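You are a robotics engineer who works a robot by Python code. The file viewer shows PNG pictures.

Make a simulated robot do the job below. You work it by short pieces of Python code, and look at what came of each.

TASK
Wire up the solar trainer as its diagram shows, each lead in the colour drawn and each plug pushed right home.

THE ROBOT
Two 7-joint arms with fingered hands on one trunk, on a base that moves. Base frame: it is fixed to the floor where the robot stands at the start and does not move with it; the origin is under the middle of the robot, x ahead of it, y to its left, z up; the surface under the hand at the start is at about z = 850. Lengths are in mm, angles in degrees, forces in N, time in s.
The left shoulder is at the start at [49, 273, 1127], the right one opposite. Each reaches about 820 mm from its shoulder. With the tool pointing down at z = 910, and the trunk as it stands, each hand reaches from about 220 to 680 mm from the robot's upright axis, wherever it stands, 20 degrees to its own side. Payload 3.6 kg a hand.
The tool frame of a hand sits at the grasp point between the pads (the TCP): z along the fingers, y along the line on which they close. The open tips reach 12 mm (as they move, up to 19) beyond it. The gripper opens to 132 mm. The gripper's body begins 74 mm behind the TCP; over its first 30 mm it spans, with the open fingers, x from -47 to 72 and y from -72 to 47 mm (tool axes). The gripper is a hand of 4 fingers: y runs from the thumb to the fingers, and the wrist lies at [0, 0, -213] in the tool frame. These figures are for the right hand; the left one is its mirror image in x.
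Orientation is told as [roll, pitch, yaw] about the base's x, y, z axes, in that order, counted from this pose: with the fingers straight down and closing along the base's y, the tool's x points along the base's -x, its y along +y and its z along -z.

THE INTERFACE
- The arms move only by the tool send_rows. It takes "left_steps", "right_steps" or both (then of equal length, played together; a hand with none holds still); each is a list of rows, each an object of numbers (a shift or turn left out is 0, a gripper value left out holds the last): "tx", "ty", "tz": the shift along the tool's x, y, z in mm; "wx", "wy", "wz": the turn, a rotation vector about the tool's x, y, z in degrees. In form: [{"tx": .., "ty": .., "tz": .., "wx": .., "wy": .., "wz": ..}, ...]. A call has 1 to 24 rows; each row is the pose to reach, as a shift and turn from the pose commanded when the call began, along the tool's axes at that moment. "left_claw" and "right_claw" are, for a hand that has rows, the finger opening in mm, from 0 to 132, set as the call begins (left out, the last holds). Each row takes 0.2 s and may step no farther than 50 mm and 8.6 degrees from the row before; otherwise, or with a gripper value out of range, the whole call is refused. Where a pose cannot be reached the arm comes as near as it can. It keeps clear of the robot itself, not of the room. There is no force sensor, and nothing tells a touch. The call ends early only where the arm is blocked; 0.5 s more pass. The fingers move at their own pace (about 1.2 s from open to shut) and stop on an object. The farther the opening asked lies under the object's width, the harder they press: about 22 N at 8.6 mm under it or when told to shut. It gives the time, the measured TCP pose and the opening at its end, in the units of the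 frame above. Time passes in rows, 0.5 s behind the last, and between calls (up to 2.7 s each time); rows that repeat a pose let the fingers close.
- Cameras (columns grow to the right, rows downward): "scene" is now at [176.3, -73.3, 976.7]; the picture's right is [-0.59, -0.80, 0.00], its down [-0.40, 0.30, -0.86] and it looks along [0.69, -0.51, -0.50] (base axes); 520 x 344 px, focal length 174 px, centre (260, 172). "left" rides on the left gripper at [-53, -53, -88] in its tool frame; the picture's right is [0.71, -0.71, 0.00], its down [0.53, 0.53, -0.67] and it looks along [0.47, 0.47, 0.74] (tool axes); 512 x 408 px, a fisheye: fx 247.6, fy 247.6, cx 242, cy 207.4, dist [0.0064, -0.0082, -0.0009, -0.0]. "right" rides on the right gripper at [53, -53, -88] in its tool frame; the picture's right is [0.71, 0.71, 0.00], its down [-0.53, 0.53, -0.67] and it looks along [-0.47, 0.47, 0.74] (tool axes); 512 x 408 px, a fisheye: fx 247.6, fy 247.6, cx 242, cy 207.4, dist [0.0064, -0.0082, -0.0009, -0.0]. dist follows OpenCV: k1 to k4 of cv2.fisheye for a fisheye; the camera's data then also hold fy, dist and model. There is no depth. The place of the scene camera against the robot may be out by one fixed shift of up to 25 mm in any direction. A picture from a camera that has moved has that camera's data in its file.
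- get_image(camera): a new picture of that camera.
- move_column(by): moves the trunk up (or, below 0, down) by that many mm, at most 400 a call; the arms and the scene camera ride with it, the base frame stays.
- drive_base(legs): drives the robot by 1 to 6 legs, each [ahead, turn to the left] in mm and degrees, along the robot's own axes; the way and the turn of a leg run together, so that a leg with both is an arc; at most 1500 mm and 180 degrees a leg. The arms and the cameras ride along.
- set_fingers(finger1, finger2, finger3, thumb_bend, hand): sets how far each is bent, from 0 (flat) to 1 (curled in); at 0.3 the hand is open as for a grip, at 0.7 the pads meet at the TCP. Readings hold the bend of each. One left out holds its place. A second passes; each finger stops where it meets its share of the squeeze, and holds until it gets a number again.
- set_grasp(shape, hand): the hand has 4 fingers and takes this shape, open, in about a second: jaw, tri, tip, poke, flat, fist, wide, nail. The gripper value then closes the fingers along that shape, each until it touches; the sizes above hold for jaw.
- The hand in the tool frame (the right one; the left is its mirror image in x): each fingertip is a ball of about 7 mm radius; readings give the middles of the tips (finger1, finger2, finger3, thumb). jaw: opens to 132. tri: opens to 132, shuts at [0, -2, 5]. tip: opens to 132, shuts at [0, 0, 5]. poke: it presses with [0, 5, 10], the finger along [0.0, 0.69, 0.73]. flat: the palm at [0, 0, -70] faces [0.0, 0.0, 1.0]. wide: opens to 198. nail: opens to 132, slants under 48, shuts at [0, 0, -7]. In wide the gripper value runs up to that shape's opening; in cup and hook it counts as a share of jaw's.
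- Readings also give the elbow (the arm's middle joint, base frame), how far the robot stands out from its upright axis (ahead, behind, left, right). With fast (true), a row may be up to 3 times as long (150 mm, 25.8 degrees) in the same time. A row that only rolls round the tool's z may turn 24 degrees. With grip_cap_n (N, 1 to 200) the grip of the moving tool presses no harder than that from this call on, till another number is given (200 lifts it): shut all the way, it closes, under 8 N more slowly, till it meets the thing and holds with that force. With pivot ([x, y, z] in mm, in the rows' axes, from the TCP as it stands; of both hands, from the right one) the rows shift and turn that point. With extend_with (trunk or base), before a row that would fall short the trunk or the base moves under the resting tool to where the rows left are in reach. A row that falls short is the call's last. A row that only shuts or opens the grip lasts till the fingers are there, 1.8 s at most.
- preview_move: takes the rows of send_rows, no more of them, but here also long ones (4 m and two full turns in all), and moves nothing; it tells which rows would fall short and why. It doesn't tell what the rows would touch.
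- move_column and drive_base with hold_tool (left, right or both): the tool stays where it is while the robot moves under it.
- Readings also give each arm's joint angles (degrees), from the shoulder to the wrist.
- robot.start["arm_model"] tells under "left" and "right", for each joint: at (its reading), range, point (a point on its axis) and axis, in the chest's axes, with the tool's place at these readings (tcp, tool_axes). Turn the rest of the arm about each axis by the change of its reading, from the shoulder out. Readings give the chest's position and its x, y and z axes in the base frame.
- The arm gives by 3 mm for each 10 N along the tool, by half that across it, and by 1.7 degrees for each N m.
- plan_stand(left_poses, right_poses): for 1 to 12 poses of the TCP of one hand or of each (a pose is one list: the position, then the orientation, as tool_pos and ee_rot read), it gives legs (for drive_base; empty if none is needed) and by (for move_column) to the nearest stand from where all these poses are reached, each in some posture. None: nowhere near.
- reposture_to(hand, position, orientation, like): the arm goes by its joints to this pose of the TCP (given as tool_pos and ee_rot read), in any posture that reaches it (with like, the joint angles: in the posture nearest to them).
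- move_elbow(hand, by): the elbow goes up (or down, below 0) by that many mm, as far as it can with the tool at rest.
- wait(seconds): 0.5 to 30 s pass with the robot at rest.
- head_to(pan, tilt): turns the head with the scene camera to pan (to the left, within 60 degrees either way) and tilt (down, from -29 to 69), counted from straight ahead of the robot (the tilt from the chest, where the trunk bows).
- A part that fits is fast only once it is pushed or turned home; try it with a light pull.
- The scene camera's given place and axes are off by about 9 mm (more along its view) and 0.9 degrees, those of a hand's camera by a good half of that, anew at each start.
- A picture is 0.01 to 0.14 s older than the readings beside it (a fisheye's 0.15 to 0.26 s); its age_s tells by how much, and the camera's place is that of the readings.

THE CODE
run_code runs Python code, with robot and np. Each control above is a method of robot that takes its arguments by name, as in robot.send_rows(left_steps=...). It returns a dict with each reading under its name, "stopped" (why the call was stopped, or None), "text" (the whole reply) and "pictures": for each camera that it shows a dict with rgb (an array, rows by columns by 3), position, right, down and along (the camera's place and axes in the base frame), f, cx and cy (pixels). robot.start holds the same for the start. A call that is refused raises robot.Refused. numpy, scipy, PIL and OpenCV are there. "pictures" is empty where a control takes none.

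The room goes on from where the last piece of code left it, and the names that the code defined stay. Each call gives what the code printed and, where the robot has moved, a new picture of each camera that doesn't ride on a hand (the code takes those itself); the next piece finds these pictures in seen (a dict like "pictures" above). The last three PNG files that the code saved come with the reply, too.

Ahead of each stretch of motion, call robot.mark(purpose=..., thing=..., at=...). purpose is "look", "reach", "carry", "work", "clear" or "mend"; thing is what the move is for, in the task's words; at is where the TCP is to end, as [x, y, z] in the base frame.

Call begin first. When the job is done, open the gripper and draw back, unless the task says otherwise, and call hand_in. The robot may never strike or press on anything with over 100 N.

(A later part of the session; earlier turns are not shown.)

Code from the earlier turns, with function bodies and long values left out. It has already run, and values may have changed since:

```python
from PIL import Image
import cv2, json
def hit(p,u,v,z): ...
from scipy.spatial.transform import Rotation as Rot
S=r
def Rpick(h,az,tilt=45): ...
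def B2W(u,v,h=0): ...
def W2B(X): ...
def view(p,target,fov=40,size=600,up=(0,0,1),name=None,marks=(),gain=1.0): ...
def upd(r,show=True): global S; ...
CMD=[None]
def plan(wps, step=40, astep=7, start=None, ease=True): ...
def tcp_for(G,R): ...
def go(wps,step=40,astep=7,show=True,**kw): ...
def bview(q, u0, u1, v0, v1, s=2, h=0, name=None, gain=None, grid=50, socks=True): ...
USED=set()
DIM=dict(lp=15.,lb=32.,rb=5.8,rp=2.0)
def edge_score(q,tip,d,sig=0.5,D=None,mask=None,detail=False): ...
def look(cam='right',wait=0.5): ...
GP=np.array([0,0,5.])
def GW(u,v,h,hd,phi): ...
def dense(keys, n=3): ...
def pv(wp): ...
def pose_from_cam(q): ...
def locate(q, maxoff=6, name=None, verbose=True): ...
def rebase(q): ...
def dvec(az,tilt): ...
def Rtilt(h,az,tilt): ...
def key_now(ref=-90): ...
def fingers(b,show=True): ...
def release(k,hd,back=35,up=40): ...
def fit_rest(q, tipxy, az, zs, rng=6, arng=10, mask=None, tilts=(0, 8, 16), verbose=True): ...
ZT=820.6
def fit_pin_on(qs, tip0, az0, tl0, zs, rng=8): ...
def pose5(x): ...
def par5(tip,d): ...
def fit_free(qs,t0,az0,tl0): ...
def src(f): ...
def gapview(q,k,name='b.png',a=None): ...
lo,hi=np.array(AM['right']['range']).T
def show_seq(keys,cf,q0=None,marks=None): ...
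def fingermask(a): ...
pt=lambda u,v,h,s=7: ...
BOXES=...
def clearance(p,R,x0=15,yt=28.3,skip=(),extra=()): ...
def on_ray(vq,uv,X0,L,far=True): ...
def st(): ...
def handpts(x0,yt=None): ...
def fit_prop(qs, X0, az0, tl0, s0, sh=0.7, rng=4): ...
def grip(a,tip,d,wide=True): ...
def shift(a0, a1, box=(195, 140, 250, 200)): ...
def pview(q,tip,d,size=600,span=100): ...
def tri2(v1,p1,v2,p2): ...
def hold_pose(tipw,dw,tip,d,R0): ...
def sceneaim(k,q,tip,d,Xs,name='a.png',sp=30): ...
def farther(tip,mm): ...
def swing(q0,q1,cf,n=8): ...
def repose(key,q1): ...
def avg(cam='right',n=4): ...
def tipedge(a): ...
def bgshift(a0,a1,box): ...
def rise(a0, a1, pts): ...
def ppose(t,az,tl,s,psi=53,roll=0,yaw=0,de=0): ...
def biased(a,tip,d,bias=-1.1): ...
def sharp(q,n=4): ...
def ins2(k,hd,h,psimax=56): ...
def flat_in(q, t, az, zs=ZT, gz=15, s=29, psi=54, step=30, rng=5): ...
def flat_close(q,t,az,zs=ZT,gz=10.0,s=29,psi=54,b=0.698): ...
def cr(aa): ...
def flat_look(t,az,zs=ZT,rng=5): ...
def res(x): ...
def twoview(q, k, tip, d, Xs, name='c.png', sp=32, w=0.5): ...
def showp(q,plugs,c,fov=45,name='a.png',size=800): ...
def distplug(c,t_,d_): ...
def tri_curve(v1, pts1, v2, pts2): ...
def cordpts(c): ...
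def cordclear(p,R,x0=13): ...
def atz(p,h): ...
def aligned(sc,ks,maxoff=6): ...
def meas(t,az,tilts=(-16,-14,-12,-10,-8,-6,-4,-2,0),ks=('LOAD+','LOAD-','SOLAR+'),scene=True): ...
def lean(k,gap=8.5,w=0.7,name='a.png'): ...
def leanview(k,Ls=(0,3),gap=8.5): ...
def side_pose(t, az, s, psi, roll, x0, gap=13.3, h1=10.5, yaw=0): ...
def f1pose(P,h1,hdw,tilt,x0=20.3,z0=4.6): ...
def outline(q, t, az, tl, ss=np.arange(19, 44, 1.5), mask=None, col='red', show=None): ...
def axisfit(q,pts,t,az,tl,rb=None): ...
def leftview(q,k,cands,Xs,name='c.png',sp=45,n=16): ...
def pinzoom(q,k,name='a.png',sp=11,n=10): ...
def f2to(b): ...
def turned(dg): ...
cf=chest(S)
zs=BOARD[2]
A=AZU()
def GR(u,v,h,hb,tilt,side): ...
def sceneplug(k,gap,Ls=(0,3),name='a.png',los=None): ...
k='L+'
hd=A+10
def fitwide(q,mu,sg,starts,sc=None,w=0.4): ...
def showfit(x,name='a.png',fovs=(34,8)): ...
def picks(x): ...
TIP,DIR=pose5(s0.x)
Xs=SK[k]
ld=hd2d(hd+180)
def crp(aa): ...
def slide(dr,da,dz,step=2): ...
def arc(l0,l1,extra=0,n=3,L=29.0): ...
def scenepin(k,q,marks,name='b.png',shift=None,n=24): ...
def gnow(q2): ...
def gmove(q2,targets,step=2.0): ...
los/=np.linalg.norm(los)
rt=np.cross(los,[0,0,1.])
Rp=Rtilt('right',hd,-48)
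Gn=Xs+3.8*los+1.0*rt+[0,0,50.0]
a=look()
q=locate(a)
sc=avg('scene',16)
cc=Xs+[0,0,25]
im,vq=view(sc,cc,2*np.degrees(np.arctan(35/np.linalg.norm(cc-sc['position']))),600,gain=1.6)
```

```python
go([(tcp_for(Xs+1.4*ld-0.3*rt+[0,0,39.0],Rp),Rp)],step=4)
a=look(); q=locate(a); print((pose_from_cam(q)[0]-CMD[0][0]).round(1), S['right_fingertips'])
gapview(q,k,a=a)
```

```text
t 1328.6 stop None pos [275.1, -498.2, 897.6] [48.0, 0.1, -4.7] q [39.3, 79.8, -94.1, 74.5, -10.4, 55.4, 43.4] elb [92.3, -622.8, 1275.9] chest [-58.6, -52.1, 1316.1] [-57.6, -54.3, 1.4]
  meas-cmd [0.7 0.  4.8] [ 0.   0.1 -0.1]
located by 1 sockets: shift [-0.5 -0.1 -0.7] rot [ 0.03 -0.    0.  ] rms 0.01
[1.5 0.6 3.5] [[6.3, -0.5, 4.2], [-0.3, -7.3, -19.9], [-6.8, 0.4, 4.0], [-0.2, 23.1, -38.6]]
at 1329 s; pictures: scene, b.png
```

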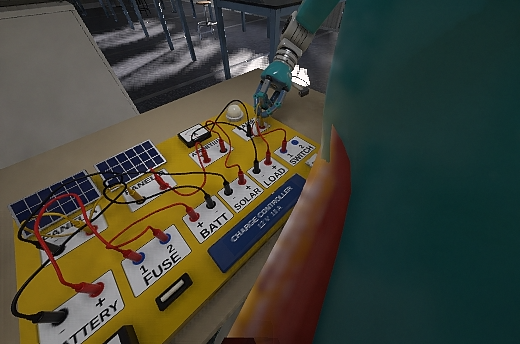

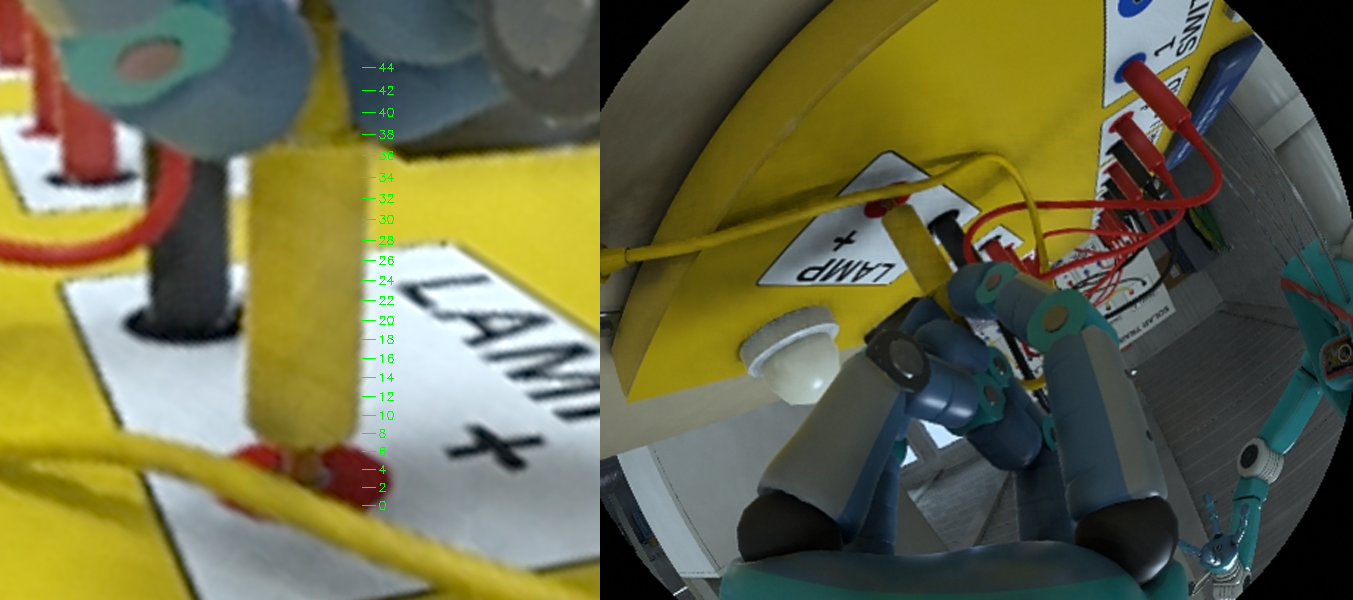

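```python
go([(tcp_for(Xs+1.5*ld-0.6*rt+[0,0,31.0],Rp),Rp)],step=4)
a=look(); q=locate(a); print((pose_from_cam(q)[0]-CMD[0][0]).round(1), S['right_fingertips'])
gapview(q,k,a=a)
sc=avg('scene',16); cc=Xs+[0,0,15]; im,vq=view(sc,cc,2*np.degrees(np.arctan(45/np.linalg.norm(cc-sc['position']))),600,gain=1.4); Image.fromarray(im).save('a.png')
```

```text
t 1330.4 stop None pos [274.8, -496.2, 891.7] [48.0, 0.1, -4.7] q [38.6, 78.7, -93.9, 73.2, -10.1, 55.6, 42.7] elb [95.0, -617.6, 1267.8] chest [-58.1, -51.2, 1317.6] [-57.6, -54.3, 1.4]
  meas-cmd [0.6 1.8 6.9] [ 0.   0.1 -0.1]
located by 1 sockets: shift [-0.3  0.  -0.4] rot [0.02 0.   0.  ] rms 0.01
[1.1 0.4 5.3] [[6.3, -0.5, 4.2], [-0.6, -7.2, -20.4], [-6.8, 0.4, 4.0], [-0.2, 23.1, -37.2]]
at 1331 s; pictures: scene, b.png, a.png
```

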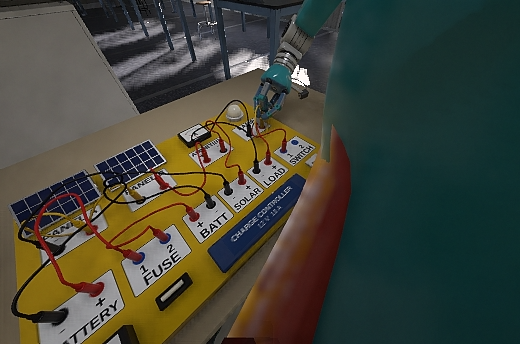

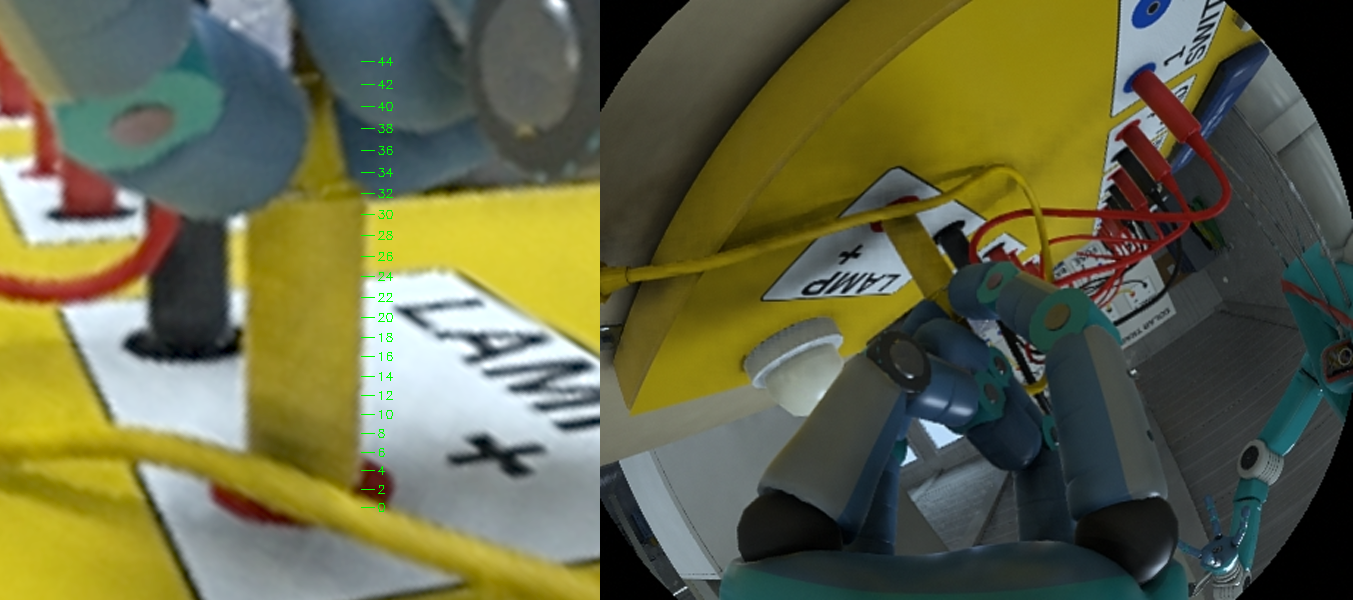

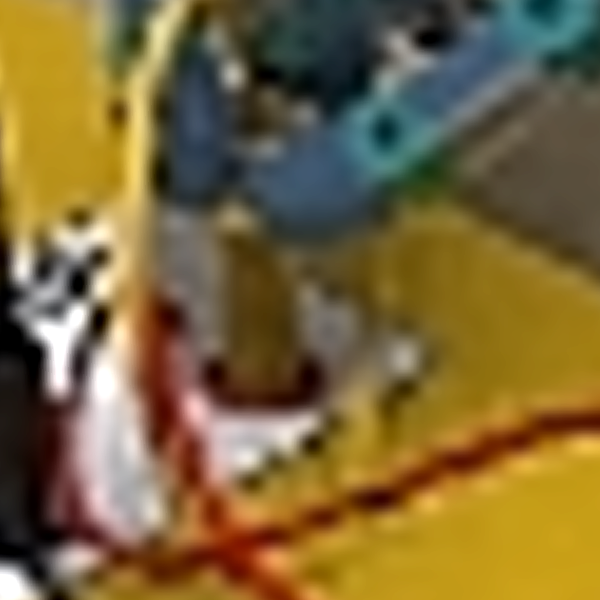

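```python
q=release(k,hd,back=50,up=50)
print(key_now(), USED)
Image.fromarray(cv2.resize(q['rgb'],(1280,1020),interpolation=cv2.INTER_CUBIC)).save('a.png')
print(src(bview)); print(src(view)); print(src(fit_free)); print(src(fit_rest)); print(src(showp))
```

```text
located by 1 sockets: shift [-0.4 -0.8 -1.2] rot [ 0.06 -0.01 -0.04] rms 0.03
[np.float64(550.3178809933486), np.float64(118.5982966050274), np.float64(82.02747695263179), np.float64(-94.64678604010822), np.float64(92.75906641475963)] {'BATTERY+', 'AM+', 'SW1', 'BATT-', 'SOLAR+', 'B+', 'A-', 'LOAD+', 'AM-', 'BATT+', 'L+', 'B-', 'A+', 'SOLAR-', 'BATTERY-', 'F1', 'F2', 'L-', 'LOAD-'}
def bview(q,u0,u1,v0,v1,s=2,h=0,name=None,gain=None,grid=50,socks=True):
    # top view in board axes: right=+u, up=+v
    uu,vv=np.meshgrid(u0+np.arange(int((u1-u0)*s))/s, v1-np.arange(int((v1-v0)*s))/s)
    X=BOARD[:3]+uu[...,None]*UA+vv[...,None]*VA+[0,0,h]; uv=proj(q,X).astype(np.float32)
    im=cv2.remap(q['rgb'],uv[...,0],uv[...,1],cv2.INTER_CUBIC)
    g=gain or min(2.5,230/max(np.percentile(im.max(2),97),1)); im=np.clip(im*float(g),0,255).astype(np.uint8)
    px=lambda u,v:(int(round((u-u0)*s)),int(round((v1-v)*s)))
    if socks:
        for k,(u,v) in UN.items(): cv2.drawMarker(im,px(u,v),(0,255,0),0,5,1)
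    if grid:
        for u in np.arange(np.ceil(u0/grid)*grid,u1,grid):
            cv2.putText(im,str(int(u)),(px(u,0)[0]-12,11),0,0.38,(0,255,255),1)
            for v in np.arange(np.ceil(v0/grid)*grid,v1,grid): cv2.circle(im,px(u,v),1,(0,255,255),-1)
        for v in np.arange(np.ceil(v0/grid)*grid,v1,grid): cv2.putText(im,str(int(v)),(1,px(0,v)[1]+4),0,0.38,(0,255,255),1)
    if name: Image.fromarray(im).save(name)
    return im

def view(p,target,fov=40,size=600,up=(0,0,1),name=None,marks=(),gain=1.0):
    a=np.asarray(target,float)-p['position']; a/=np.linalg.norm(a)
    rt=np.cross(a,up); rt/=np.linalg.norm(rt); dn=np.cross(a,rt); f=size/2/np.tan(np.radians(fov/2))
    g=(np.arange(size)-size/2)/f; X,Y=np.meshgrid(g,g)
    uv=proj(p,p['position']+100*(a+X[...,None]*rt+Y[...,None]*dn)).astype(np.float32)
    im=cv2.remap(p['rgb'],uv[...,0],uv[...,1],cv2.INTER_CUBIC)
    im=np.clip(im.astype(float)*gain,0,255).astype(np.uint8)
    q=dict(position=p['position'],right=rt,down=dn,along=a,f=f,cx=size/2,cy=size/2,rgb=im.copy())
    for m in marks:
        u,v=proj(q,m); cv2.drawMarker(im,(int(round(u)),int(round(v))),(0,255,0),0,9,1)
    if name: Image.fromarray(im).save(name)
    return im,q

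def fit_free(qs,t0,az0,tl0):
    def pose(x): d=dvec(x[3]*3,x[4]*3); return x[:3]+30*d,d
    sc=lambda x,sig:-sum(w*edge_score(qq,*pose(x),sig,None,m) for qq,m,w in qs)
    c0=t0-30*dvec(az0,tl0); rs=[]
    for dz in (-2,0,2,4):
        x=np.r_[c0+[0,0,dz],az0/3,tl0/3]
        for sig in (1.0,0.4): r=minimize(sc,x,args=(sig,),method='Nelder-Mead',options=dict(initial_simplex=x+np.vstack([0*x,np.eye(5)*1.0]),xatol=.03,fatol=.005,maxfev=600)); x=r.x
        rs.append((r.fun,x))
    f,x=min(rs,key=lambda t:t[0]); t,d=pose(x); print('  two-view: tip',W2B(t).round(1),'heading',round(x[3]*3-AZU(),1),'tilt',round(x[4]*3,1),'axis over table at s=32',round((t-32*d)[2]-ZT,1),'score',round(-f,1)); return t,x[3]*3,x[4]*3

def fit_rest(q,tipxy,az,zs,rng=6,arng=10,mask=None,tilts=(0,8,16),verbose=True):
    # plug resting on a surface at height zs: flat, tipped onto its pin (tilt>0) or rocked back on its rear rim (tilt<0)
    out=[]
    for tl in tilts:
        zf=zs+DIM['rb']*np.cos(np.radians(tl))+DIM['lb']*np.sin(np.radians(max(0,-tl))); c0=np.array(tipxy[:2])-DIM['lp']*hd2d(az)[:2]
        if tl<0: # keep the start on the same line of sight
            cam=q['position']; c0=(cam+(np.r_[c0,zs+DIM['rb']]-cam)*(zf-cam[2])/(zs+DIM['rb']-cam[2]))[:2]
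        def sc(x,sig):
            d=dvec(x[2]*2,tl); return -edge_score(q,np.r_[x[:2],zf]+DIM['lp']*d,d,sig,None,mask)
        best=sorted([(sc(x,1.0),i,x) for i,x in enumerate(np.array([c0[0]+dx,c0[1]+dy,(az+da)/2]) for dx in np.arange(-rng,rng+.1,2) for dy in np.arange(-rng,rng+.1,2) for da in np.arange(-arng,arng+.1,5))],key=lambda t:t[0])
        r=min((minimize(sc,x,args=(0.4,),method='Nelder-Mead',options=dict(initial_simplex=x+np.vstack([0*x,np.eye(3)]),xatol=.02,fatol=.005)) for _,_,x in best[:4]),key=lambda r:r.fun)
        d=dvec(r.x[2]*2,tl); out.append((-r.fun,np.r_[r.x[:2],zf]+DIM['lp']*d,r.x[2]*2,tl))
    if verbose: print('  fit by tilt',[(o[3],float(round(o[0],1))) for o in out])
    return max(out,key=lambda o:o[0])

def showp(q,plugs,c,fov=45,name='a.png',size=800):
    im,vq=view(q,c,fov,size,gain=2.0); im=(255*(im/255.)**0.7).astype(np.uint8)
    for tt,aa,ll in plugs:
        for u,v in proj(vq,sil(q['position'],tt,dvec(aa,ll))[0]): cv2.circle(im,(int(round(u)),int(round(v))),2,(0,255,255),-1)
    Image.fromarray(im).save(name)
at 1334 s; pictures: scene, a.png
```

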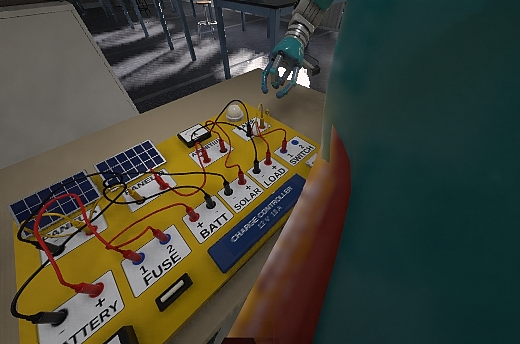

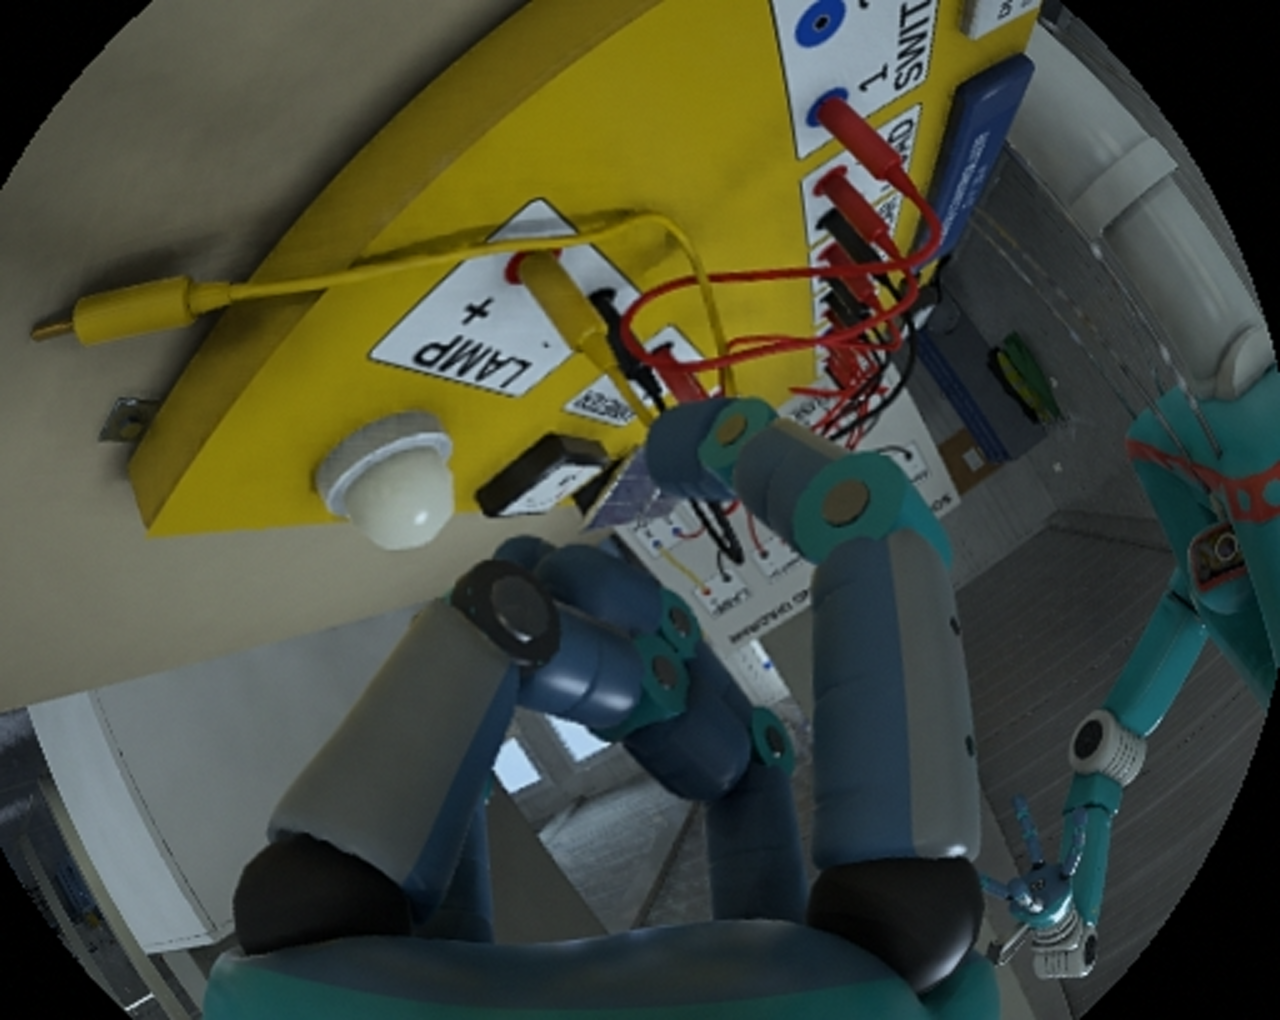

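```python
qB1=q
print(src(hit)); print(DIM); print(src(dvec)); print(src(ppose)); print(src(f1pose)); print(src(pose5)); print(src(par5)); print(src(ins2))
for nm,(u,v),h in [('tip',(32,335),-27.5),('face',(75,325),-22),('rear',(192,300),-14),('boot',(232,293),-10),('edge',(355,272),2),('c1',(500,247),6),('c2',(650,215),3)]:
    print(nm,W2B(hit(q,u/2.5,v/2.5,zs+h)).round(1))
print(W2B(q['position']).round(1))
```

```text
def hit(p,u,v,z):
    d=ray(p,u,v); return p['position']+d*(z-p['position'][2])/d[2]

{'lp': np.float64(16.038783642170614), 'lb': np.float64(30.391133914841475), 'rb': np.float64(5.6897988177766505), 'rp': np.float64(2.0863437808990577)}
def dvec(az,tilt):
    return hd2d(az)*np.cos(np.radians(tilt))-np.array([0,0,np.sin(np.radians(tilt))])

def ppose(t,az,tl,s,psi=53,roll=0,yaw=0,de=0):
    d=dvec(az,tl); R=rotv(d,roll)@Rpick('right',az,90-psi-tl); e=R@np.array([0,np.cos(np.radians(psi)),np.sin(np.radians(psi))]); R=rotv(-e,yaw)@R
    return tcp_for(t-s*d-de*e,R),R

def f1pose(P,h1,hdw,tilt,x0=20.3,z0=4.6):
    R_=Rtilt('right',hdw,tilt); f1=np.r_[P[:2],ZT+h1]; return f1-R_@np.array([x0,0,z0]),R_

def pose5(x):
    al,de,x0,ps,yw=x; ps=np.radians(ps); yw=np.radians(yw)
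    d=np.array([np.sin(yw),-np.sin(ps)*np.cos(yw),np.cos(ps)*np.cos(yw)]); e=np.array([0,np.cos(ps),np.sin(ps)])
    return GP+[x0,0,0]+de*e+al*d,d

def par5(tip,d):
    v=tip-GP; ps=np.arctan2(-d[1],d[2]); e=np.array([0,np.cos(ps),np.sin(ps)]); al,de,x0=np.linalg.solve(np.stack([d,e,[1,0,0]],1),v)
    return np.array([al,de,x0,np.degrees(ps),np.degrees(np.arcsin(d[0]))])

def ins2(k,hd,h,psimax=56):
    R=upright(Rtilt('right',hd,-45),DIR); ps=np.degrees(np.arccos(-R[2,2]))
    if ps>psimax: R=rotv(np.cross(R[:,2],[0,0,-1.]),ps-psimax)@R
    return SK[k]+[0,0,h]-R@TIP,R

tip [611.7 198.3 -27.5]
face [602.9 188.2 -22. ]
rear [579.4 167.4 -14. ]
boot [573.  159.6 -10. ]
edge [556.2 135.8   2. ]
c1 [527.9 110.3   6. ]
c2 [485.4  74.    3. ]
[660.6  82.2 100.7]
at 1334 s; pictures: none, as the robot has not moved
```

```python
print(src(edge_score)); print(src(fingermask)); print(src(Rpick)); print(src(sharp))
qs=sharp(q) if False else q
t0=B2W(611.7,198.3,-27.5)
o=fit_rest(q,t0,A+46,ZT,tilts=(0,8,12,14,16,18,22))
print(o, W2B(o[1]), o[2]-A)
showp(q,[(o[1],o[2],o[3])],B2W(585,170,-15),fov=50)
```

```text
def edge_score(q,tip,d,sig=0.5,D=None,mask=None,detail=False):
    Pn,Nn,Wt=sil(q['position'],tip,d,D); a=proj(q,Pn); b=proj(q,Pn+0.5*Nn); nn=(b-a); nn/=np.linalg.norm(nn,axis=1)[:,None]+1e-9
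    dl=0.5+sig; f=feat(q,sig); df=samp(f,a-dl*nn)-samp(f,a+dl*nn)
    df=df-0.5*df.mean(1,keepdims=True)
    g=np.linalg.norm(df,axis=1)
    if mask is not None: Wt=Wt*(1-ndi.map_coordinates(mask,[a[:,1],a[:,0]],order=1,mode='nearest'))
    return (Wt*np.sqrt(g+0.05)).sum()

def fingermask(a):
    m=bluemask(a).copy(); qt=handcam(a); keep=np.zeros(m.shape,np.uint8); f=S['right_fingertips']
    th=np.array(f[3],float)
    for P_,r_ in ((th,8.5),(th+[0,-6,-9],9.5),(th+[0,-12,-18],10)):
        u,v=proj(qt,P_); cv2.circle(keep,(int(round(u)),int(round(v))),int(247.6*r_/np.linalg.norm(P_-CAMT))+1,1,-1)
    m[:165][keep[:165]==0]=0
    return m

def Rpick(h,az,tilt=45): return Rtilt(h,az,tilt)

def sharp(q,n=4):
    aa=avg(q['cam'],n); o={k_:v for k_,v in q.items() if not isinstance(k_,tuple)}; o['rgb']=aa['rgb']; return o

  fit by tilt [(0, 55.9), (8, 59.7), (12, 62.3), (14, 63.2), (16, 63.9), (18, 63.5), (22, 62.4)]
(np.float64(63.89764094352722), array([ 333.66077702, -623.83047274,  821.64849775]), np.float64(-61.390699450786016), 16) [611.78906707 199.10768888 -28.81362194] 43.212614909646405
at 1334 s; pictures: a.png
```

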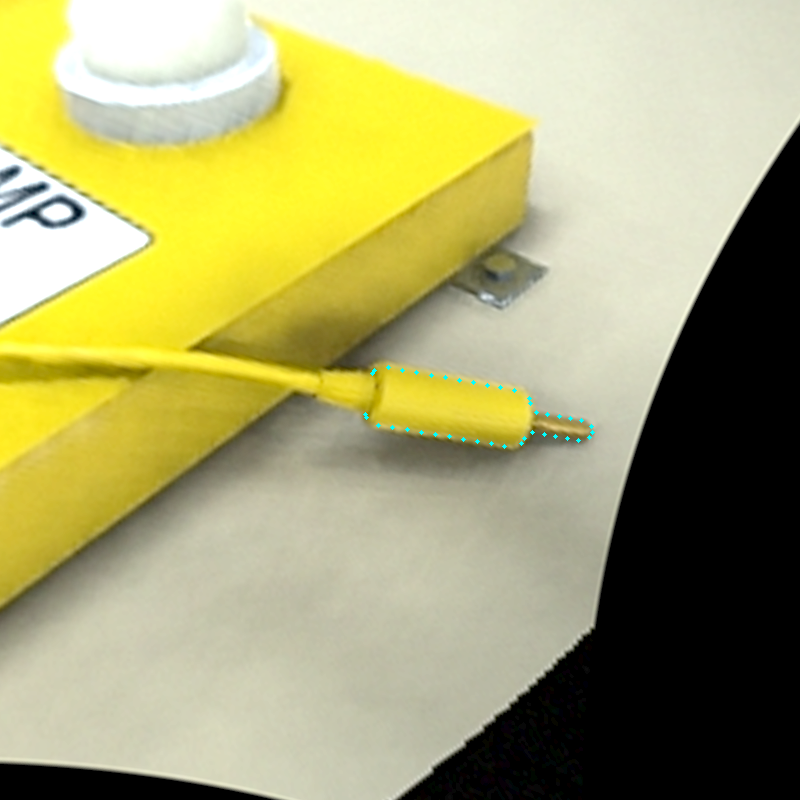

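```python
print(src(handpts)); print(BOXES); print(S['right_fingertips'], S['right_bend'], S['right_joint angles'])
tB,azB,tlB=o[1]+[0,0,0.6],o[2],16
print('prev TIP/DIR',par5(TIP,DIR).round(1))
for s_ in (28,31,34):
    for psi in (58,64,70):
        for roll in (0,-8,-15,8):
            p_,R_=ppose(tB,azB,tlB,s_,psi=psi,roll=roll,de=-1)
            print(s_,psi,roll,W2B(p_+R_@GP).round(1),clearance(p_,R_,x0=16)[:2], clearance(p_,R_,x0=12.5)[:2])
```

```text
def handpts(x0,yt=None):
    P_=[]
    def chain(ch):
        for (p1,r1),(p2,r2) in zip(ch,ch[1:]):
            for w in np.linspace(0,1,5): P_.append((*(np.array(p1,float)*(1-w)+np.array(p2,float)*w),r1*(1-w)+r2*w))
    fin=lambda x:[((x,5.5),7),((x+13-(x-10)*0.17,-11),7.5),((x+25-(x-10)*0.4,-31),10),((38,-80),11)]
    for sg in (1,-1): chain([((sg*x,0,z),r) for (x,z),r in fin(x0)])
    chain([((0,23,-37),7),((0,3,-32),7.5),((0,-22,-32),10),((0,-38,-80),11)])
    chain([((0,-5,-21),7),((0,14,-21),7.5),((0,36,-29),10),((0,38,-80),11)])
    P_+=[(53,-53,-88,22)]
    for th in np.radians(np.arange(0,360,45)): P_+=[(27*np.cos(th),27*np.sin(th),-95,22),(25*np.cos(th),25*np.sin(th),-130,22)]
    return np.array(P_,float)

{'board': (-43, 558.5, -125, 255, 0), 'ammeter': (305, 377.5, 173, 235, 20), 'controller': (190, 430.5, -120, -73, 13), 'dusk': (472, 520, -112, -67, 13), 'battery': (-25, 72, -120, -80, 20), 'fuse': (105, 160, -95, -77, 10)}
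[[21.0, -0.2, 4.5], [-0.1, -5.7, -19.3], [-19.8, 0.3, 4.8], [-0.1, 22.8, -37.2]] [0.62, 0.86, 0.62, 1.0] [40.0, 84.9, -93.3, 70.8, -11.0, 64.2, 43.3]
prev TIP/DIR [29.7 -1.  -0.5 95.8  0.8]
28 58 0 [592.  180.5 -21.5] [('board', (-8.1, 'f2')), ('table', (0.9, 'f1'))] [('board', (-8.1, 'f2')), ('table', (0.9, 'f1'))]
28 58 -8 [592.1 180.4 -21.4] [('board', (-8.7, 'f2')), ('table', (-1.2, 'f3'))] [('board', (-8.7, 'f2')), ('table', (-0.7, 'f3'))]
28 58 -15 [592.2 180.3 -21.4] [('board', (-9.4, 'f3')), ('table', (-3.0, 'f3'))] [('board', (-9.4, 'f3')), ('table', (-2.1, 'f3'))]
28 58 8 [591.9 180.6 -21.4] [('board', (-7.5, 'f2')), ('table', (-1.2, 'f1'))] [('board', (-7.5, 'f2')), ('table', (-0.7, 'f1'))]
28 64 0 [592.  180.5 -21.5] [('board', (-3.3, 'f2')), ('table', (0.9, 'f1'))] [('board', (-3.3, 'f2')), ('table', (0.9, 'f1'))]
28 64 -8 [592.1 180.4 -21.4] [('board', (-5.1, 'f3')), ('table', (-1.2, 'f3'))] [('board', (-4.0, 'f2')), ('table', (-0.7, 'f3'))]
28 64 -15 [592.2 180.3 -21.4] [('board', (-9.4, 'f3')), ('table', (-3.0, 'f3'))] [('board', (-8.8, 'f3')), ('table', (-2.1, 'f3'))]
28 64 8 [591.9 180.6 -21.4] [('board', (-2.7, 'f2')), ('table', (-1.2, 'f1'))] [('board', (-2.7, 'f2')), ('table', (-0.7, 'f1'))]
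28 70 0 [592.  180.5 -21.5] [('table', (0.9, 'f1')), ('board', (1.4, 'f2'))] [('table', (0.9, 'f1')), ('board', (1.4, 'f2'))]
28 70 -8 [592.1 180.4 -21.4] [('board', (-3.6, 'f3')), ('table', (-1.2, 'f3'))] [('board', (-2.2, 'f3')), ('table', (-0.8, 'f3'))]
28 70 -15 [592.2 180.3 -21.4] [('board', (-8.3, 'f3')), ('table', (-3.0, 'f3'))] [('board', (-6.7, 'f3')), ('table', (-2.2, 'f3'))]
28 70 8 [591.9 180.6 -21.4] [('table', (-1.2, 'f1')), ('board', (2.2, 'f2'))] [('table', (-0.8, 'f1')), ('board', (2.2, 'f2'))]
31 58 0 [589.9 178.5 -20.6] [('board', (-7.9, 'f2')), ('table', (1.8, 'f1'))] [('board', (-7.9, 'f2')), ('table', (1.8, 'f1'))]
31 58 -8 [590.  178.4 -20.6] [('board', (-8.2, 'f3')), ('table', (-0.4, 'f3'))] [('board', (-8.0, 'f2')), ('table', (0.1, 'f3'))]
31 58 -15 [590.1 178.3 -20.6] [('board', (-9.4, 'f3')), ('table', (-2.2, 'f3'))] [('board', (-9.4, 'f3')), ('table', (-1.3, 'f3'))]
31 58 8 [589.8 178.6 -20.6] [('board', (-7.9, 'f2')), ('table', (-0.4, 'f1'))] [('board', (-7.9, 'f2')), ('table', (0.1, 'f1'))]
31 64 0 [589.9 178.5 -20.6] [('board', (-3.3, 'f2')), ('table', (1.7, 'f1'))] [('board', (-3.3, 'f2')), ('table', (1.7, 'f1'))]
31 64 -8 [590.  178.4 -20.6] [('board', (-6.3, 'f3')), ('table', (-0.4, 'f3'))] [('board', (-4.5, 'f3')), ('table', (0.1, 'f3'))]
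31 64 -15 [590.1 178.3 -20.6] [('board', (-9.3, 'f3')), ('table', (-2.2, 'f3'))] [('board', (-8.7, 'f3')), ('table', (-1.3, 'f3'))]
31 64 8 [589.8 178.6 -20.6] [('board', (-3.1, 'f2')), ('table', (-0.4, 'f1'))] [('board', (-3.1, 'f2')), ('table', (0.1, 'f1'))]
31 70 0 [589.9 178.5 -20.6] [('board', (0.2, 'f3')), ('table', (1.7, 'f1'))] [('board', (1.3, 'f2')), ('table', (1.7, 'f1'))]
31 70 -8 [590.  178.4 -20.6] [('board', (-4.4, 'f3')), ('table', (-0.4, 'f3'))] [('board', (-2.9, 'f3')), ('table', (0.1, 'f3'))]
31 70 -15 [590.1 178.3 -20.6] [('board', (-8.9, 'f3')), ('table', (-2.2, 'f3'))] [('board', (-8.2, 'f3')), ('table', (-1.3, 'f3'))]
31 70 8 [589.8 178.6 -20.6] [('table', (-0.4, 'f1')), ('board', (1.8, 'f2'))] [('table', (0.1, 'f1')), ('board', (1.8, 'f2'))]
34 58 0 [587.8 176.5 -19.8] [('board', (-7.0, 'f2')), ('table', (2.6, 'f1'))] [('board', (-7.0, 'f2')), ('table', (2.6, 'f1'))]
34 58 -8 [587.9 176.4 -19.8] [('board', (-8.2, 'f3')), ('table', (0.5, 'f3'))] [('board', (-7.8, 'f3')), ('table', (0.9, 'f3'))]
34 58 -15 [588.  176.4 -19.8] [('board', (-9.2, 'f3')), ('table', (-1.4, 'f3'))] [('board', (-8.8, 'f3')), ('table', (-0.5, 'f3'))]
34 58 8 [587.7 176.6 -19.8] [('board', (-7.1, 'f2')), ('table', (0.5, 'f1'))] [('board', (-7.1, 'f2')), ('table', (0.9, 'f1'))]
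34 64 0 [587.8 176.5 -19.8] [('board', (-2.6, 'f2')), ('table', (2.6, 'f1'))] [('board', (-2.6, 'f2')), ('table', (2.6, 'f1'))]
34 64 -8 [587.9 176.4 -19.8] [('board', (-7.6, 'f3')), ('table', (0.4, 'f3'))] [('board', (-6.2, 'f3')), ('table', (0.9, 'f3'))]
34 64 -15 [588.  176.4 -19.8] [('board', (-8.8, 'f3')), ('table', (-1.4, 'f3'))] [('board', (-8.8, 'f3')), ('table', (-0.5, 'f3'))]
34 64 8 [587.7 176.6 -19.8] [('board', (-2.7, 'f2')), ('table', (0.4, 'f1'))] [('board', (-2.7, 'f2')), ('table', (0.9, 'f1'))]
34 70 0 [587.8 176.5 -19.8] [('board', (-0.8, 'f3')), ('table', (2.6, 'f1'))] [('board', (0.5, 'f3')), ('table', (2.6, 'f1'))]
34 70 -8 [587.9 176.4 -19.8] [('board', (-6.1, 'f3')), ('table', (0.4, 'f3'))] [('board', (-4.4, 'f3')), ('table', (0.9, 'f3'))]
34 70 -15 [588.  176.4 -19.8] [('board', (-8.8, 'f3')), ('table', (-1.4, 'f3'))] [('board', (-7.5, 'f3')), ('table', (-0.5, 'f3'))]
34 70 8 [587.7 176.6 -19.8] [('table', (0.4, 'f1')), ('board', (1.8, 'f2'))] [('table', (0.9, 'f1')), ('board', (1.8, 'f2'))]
at 1334 s; pictures: none, as the robot has not moved
```

```python
K0=key_now()
Kp=[K0,(580,165,50,A+36,55),(590,178.5,10,A+43,40),(590,178.5,-20.6,A+43,40)]
qq=show_seq(Kp,cf)
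for hb in (10,0,-10,20,30):
    print(hb)
    Kc=[Kp[-1],(588,172,20,A+40,48),(570,110,65,A+(43+hb)/2,80),(535,30,65,A+hb,105),(518,0,44,A+hb,113),(518,0,22,A+hb,113)]
    show_seq(Kc,cf,q0=qq[-1])
    print([clearance(*GW(518,0,22,A+hb,45+t_),x0=12.7) for t_ in (65,72)])
print(lo,hi)
c_=B2W(470,60,35); im,vq=view(sharp(qB1,6),c_,50,900,gain=1.8); Image.fromarray(im).save('a.png')
```

```text
[580 165  50 -69  55] [  60   82 -108   82  -60   43   64] min|q6| 43 step 9 err 0 margin 39 elbow [652  -1 480]
    [590 178  10 -62  40] [  59   78 -112   86  -91   33   87] min|q6| 33 step 12 err 0 margin 35 elbow [640  11 463]
    [590 178 -21 -62  40] [  54   74 -108   80  -91   32   86] min|q6| 32 step 3 err 0 margin 38 elbow [634  13 436]
10
    [588 172  20 -65  48] [  54   79 -102   82  -75   40   72] min|q6| 36 step 9 err 0 margin 43 elbow [650  -1 458]
    [570 110  65 -78  80] [ 41  84 -89  73 -34  61  45] min|q6| 44 step 10 err 0 margin 48 elbow [676 -35 452]
    [535  30  65 -95 105] [ 21  84 -83  76  -4  67  30] min|q6| 62 step 6 err 0 margin 48 elbow [699 -79 425]
    [518   0  44 -95 113] [ 16  78 -83  71   0  73  24] min|q6| 70 step 3 err 0 margin 42 elbow [693 -86 388]
    [518   0  22 -95 113] [ 16  74 -83  65   0  75  23] min|q6| 74 step 3 err 0 margin 40 elbow [684 -84 365]
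[[('board', (7.8, 'thumb')), ('table', (21.1, 'camera')), ('SW1', (32.4, 'f3'))], [('board', (2.5, 'thumb')), ('table', (8.2, 'camera')), ('SW1', (32.4, 'f3'))]]
0
    [588 172  20 -65  48] [  54   79 -102   82  -75   40   72] min|q6| 36 step 9 err 0 margin 43 elbow [650  -1 458]
    [570 110  65 -83  80] [ 39  86 -89  75 -31  58  48] min|q6| 43 step 9 err 0 margin 48 elbow [681 -41 456]
    [ 535   30   65 -105  105] [ 15  87 -81  82   5  61  28] min|q6| 58 step 8 err 0 margin 54 elbow [707 -95 435]
    [ 518    0   44 -105  113] [ 10  80 -80  76   9  67  21] min|q6| 64 step 4 err 0 margin 48 elbow [ 703 -103  396]
    [ 518    0   22 -105  113] [ 10  76 -81  71   8  69  21] min|q6| 68 step 3 err 0 margin 46 elbow [ 695 -102  373]
[[('board', (7.9, 'thumb')), ('table', (21.1, 'camera')), ('SW1', (34.6, 'f1'))], [('board', (2.6, 'thumb')), ('table', (8.2, 'camera')), ('SW1', (34.6, 'f1'))]]
-10
    [588 172  20 -65  48] [  54   79 -102   82  -75   40   72] min|q6| 36 step 9 err 0 margin 43 elbow [650  -1 458]
    [570 110  65 -88  80] [ 38  87 -88  77 -29  55  50] min|q6| 43 step 9 err 0 margin 48 elbow [685 -47 459]
    [ 535   30   65 -115  105] [  9  89 -78  87  16  54  23] min|q6| 53 step 8 err 0 margin 57 elbow [ 714 -110  443]
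    [ 518    0   44 -115  113] [  4  82 -77  82  19  62  17] min|q6| 58 step 4 err 0 margin 53 elbow [ 711 -120  402]
    [ 518    0   22 -115  113] [  4  78 -78  76  18  63  17] min|q6| 62 step 3 err 0 margin 52 elbow [ 705 -120  380]
[[('board', (7.8, 'thumb')), ('table', (21.1, 'camera')), ('dusk', (32.0, 'f1'))], [('board', (2.5, 'thumb')), ('table', (8.2, 'camera')), ('dusk', (30.8, 'f1'))]]
20
    [588 172  20 -65  48] [  54   79 -102   82  -75   40   72] min|q6| 36 step 9 err 0 margin 43 elbow [650  -1 458]
    [570 110  65 -73  80] [ 42  83 -90  72 -36  64  43] min|q6| 44 step 10 err 0 margin 48 elbow [672 -29 449]
    [535  30  65 -85 105] [ 26  81 -86  72 -12  73  30] min|q6| 66 step 6 err 0 margin 42 elbow [688 -62 416]
    [518   0  44 -85 113] [ 21  75 -85  66  -8  79  25] min|q6| 76 step 3 err 0 margin 36 elbow [680 -68 379]
    [518   0  22 -85 113] [ 21  71 -85  60  -8  81  24] min|q6| 80 step 3 err 0 margin 34 elbow [670 -66 357]
[[('board', (7.7, 'thumb')), ('table', (21.1, 'camera')), ('SW1', (30.2, 'f3'))], [('board', (2.5, 'thumb')), ('table', (8.2, 'camera')), ('SW1', (30.2, 'f3'))]]
30
    [588 172  20 -65  48] [  54   79 -102   82  -75   40   72] min|q6| 36 step 9 err 0 margin 43 elbow [650  -1 458]
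    [570 110  65 -68  80] [ 44  82 -91  70 -38  67  41] min|q6| 44 step 10 err 0 margin 48 elbow [667 -23 446]
    [535  30  65 -75 105] [ 31  78 -87  67 -19  79  30] min|q6| 70 step 5 err 0 margin 36 elbow [675 -45 408]
    [518   0  44 -75 113] [ 26  72 -87  62 -15  84  25] min|q6| 82 step 3 err 0 margin 31 elbow [666 -50 371]
    [518   0  22 -75 113] [ 25  67 -88  55 -15  86  24] min|q6| 85 step 4 err 0 margin 29 elbow [654 -48 349]
[[('board', (7.7, 'thumb')), ('table', (21.1, 'camera')), ('SW1', (28.0, 'f3'))], [('board', (2.5, 'thumb')), ('table', (8.2, 'camera')), ('SW1', (28.0, 'f3'))]]
[ -66.  -23. -147.    2. -164. -115. -172.] [170. 147. 147. 144. 164. 115. 172.]
at 1334 s; pictures: a.png
```

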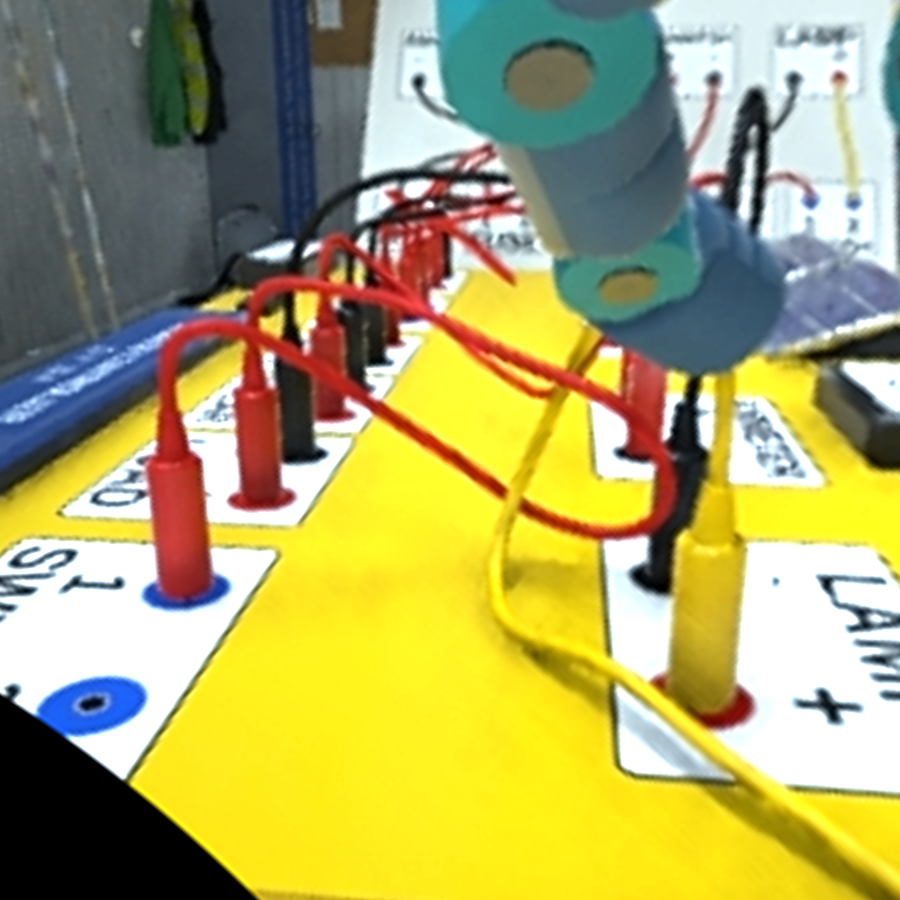

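```python
pP,RP=ppose(tB,azB,tlB,31,psi=69,roll=3,de=-1)
print(clearance(pP,RP,x0=16))
robot.mark(purpose="reach",thing="second plug of the yellow lead",at=list(pP.round()))
wp=dense([K0,(580,162,58,A+34,58)])+[(pP+[0,0,26],RP)]
for p_,R_ in plan(wp)[::2]: print(clearance(p_,R_,x0=20.5)[0],end=' ')
if pv(wp):
    go(wp,step=30,astep=6.5)
    a=look(); qB2=locate(sharp(a)); 
    t2,az2,tl2=fit_free([(qB2,fingermask(a),1.0),(qB1,None,1.0)],tB,azB,tlB)
    t3,az3,tl3=fit_pin_on([(qB2,fingermask(a),1.0)],tB,azB,tlB,ZT,rng=4)
    showp(qB2,[(t3,az3,tl3)],tB-30*dvec(azB,tlB),fov=70)
    Image.fromarray(cv2.resize(a['rgb'],(1024,816),interpolation=cv2.INTER_CUBIC)).save('b.png')
```

```text
[('board', (0.7, 'f2')), ('table', (0.9, 'f1')), ('lamp', (48.6, 'palm'))]
('L+', (53.2, 'f1')) ('L+', (58.9, 'f1')) ('board', (58.4, 'f3')) ('board', (52.1, 'f3')) ('board', (31.6, 'f3')) ('board', (11.4, 'f3'))   preview 11 rows: every row is in reach
t 1337.0 stop None pos [317.2, -595.7, 861.1] [-4.9, -3.0, 27.9] q [64.1, 77.4, -119.6, 86.3, -87.3, 26.8, 86.3] elb [146.4, -598.8, 1319.8] chest [-58.1, -52.6, 1317.9] [-57.6, -54.3, 1.4]
  meas-cmd [-1.7  1.4  0.3] [ 0.1 -0.1  0.1]
located by 1 sockets: shift [-0.5 -0.5 -0.4] rot [ 0.03  0.02 -0.04] rms 0.02
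  two-view: tip [611.4 198.7 -28.4] heading 47.0 tilt 18.9 axis over table at s=32 11.8 score 112.1
  tip [611.5 198.4 -28. ] heading 39.3 tilt 4.8 score 48.8
at 1338 s; pictures: scene, a.png, b.png
```

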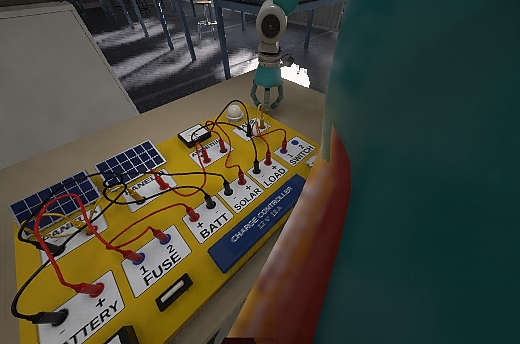

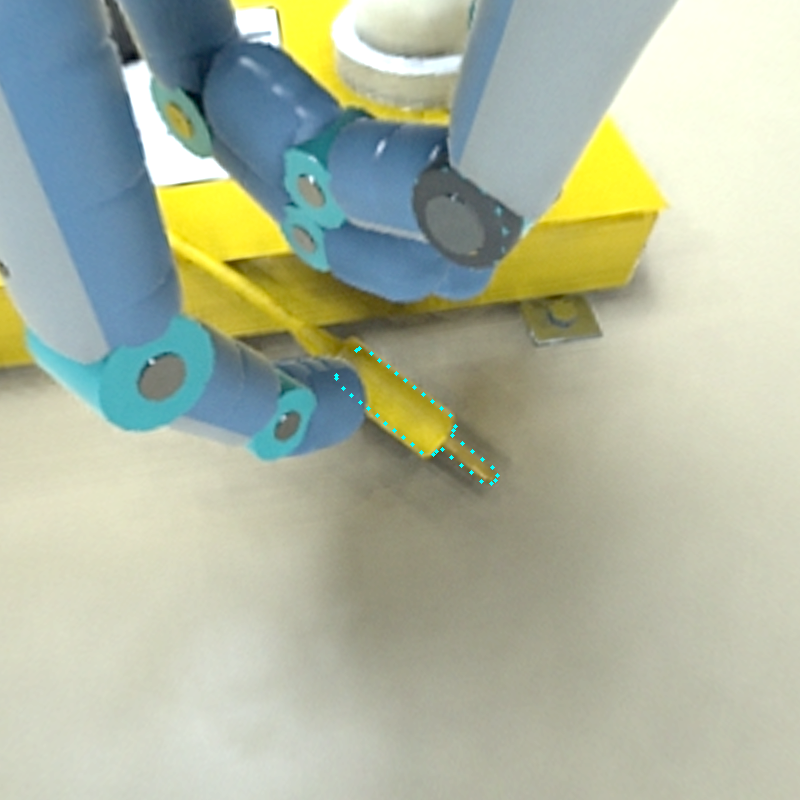

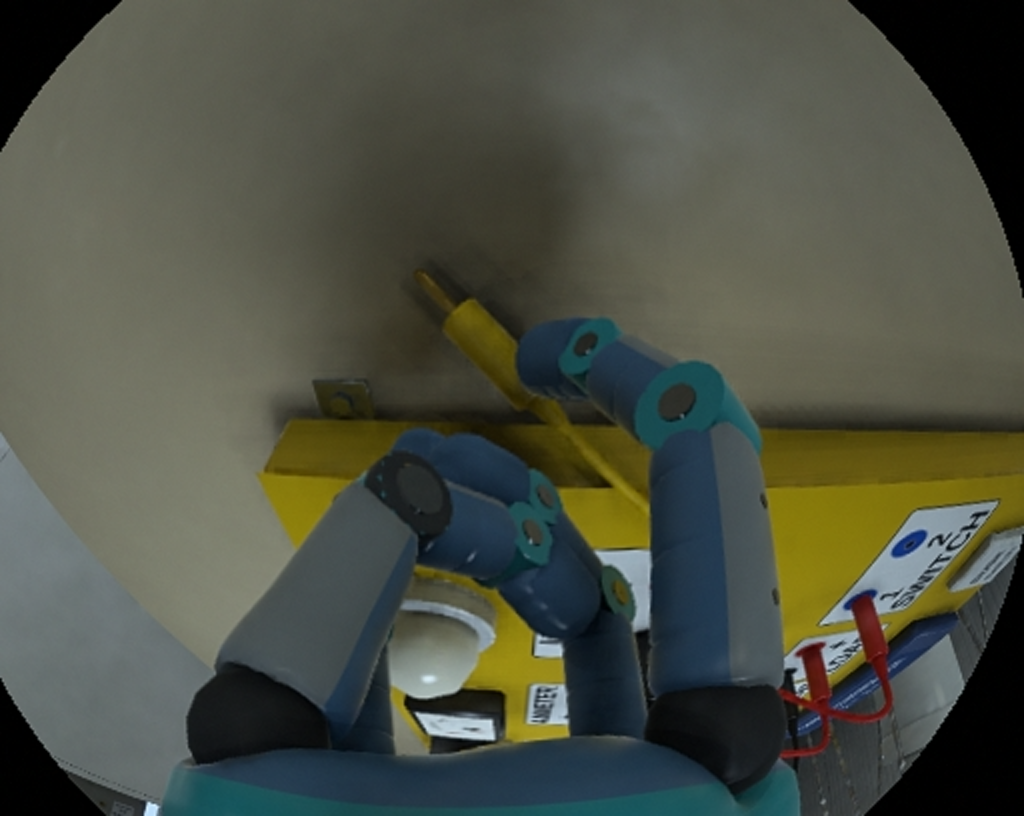

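```python
print(W2B(qB2['position']).round(1))
ims=[]
for qq in (qB1,qB2):
    showp(qq,[(t2,az2,tl2)],t2-38*dvec(az2,tl2),fov=2*np.degrees(np.arctan(48/np.linalg.norm(t2-qq['position']))),name='a.png',size=800); ims.append(np.array(Image.open('a.png')))
Image.fromarray(np.hstack(ims)).save('a.png')
for s_ in (29,31):
    for psi in (64,67,70):
        for roll in (0,4,8):
            p_,R_=ppose(t2,az2,tl2,s_,psi=psi,roll=roll,de=-1.3)
            print(s_,psi,roll,W2B(p_+R_@GP).round(1),clearance(p_,R_,x0=16)[:2], clearance(p_,R_,x0=12.5)[:1])
```

```text
[664.7 166.8  94.3]
29 64 0 [592.4 178.3 -20.3] [('board', (0.4, 'f3')), ('table', (2.1, 'f1'))] [('board', (1.2, 'f2'))]
29 64 4 [592.3 178.4 -20.3] [('table', (1.0, 'f1')), ('board', (1.6, 'f2'))] [('table', (1.3, 'f1'))]
29 64 8 [592.2 178.4 -20.3] [('table', (-0.0, 'f1')), ('board', (1.9, 'f2'))] [('table', (0.5, 'f1'))]
29 67 0 [592.4 178.3 -20.3] [('board', (1.3, 'f3')), ('table', (2.1, 'f1'))] [('table', (2.1, 'f1'))]
29 67 4 [592.3 178.4 -20.3] [('table', (1.0, 'f1')), ('board', (3.9, 'f2'))] [('table', (1.3, 'f1'))]
29 67 8 [592.2 178.4 -20.3] [('table', (-0.0, 'f1')), ('board', (4.3, 'f2'))] [('table', (0.5, 'f1'))]
29 70 0 [592.4 178.3 -20.3] [('board', (2.1, 'f3')), ('table', (2.1, 'f1'))] [('table', (2.1, 'f1'))]
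29 70 4 [592.3 178.4 -20.3] [('table', (1.0, 'f1')), ('board', (4.7, 'f3'))] [('table', (1.3, 'f1'))]
29 70 8 [592.2 178.4 -20.3] [('table', (-0.0, 'f1')), ('board', (6.7, 'f2'))] [('table', (0.5, 'f1'))]
31 64 0 [591.1 176.9 -19.6] [('board', (-0.1, 'f3')), ('table', (2.7, 'f1'))] [('board', (1.0, 'f2'))]
31 64 4 [591.  177.  -19.6] [('board', (1.3, 'f2')), ('table', (1.7, 'f1'))] [('board', (1.3, 'f2'))]
31 64 8 [591.  177.1 -19.6] [('table', (0.6, 'f1')), ('board', (1.6, 'f2'))] [('table', (1.1, 'f1'))]
31 67 0 [591.1 176.9 -19.6] [('board', (0.6, 'f3')), ('table', (2.7, 'f1'))] [('board', (2.1, 'f3'))]
31 67 4 [591.  177.  -19.6] [('table', (1.7, 'f1')), ('board', (3.0, 'f3'))] [('table', (1.9, 'f1'))]
31 67 8 [591.  177.1 -19.6] [('table', (0.6, 'f1')), ('board', (4.0, 'f2'))] [('table', (1.1, 'f1'))]
31 70 0 [591.1 176.9 -19.6] [('board', (1.4, 'f3')), ('table', (2.7, 'f1'))] [('table', (2.7, 'f1'))]
31 70 4 [591.  177.  -19.6] [('table', (1.7, 'f1')), ('board', (3.7, 'f3'))] [('table', (1.9, 'f1'))]
31 70 8 [591.  177.1 -19.6] [('table', (0.6, 'f1')), ('board', (5.8, 'f3'))] [('table', (1.1, 'f1'))]
at 1338 s; pictures: a.png
```

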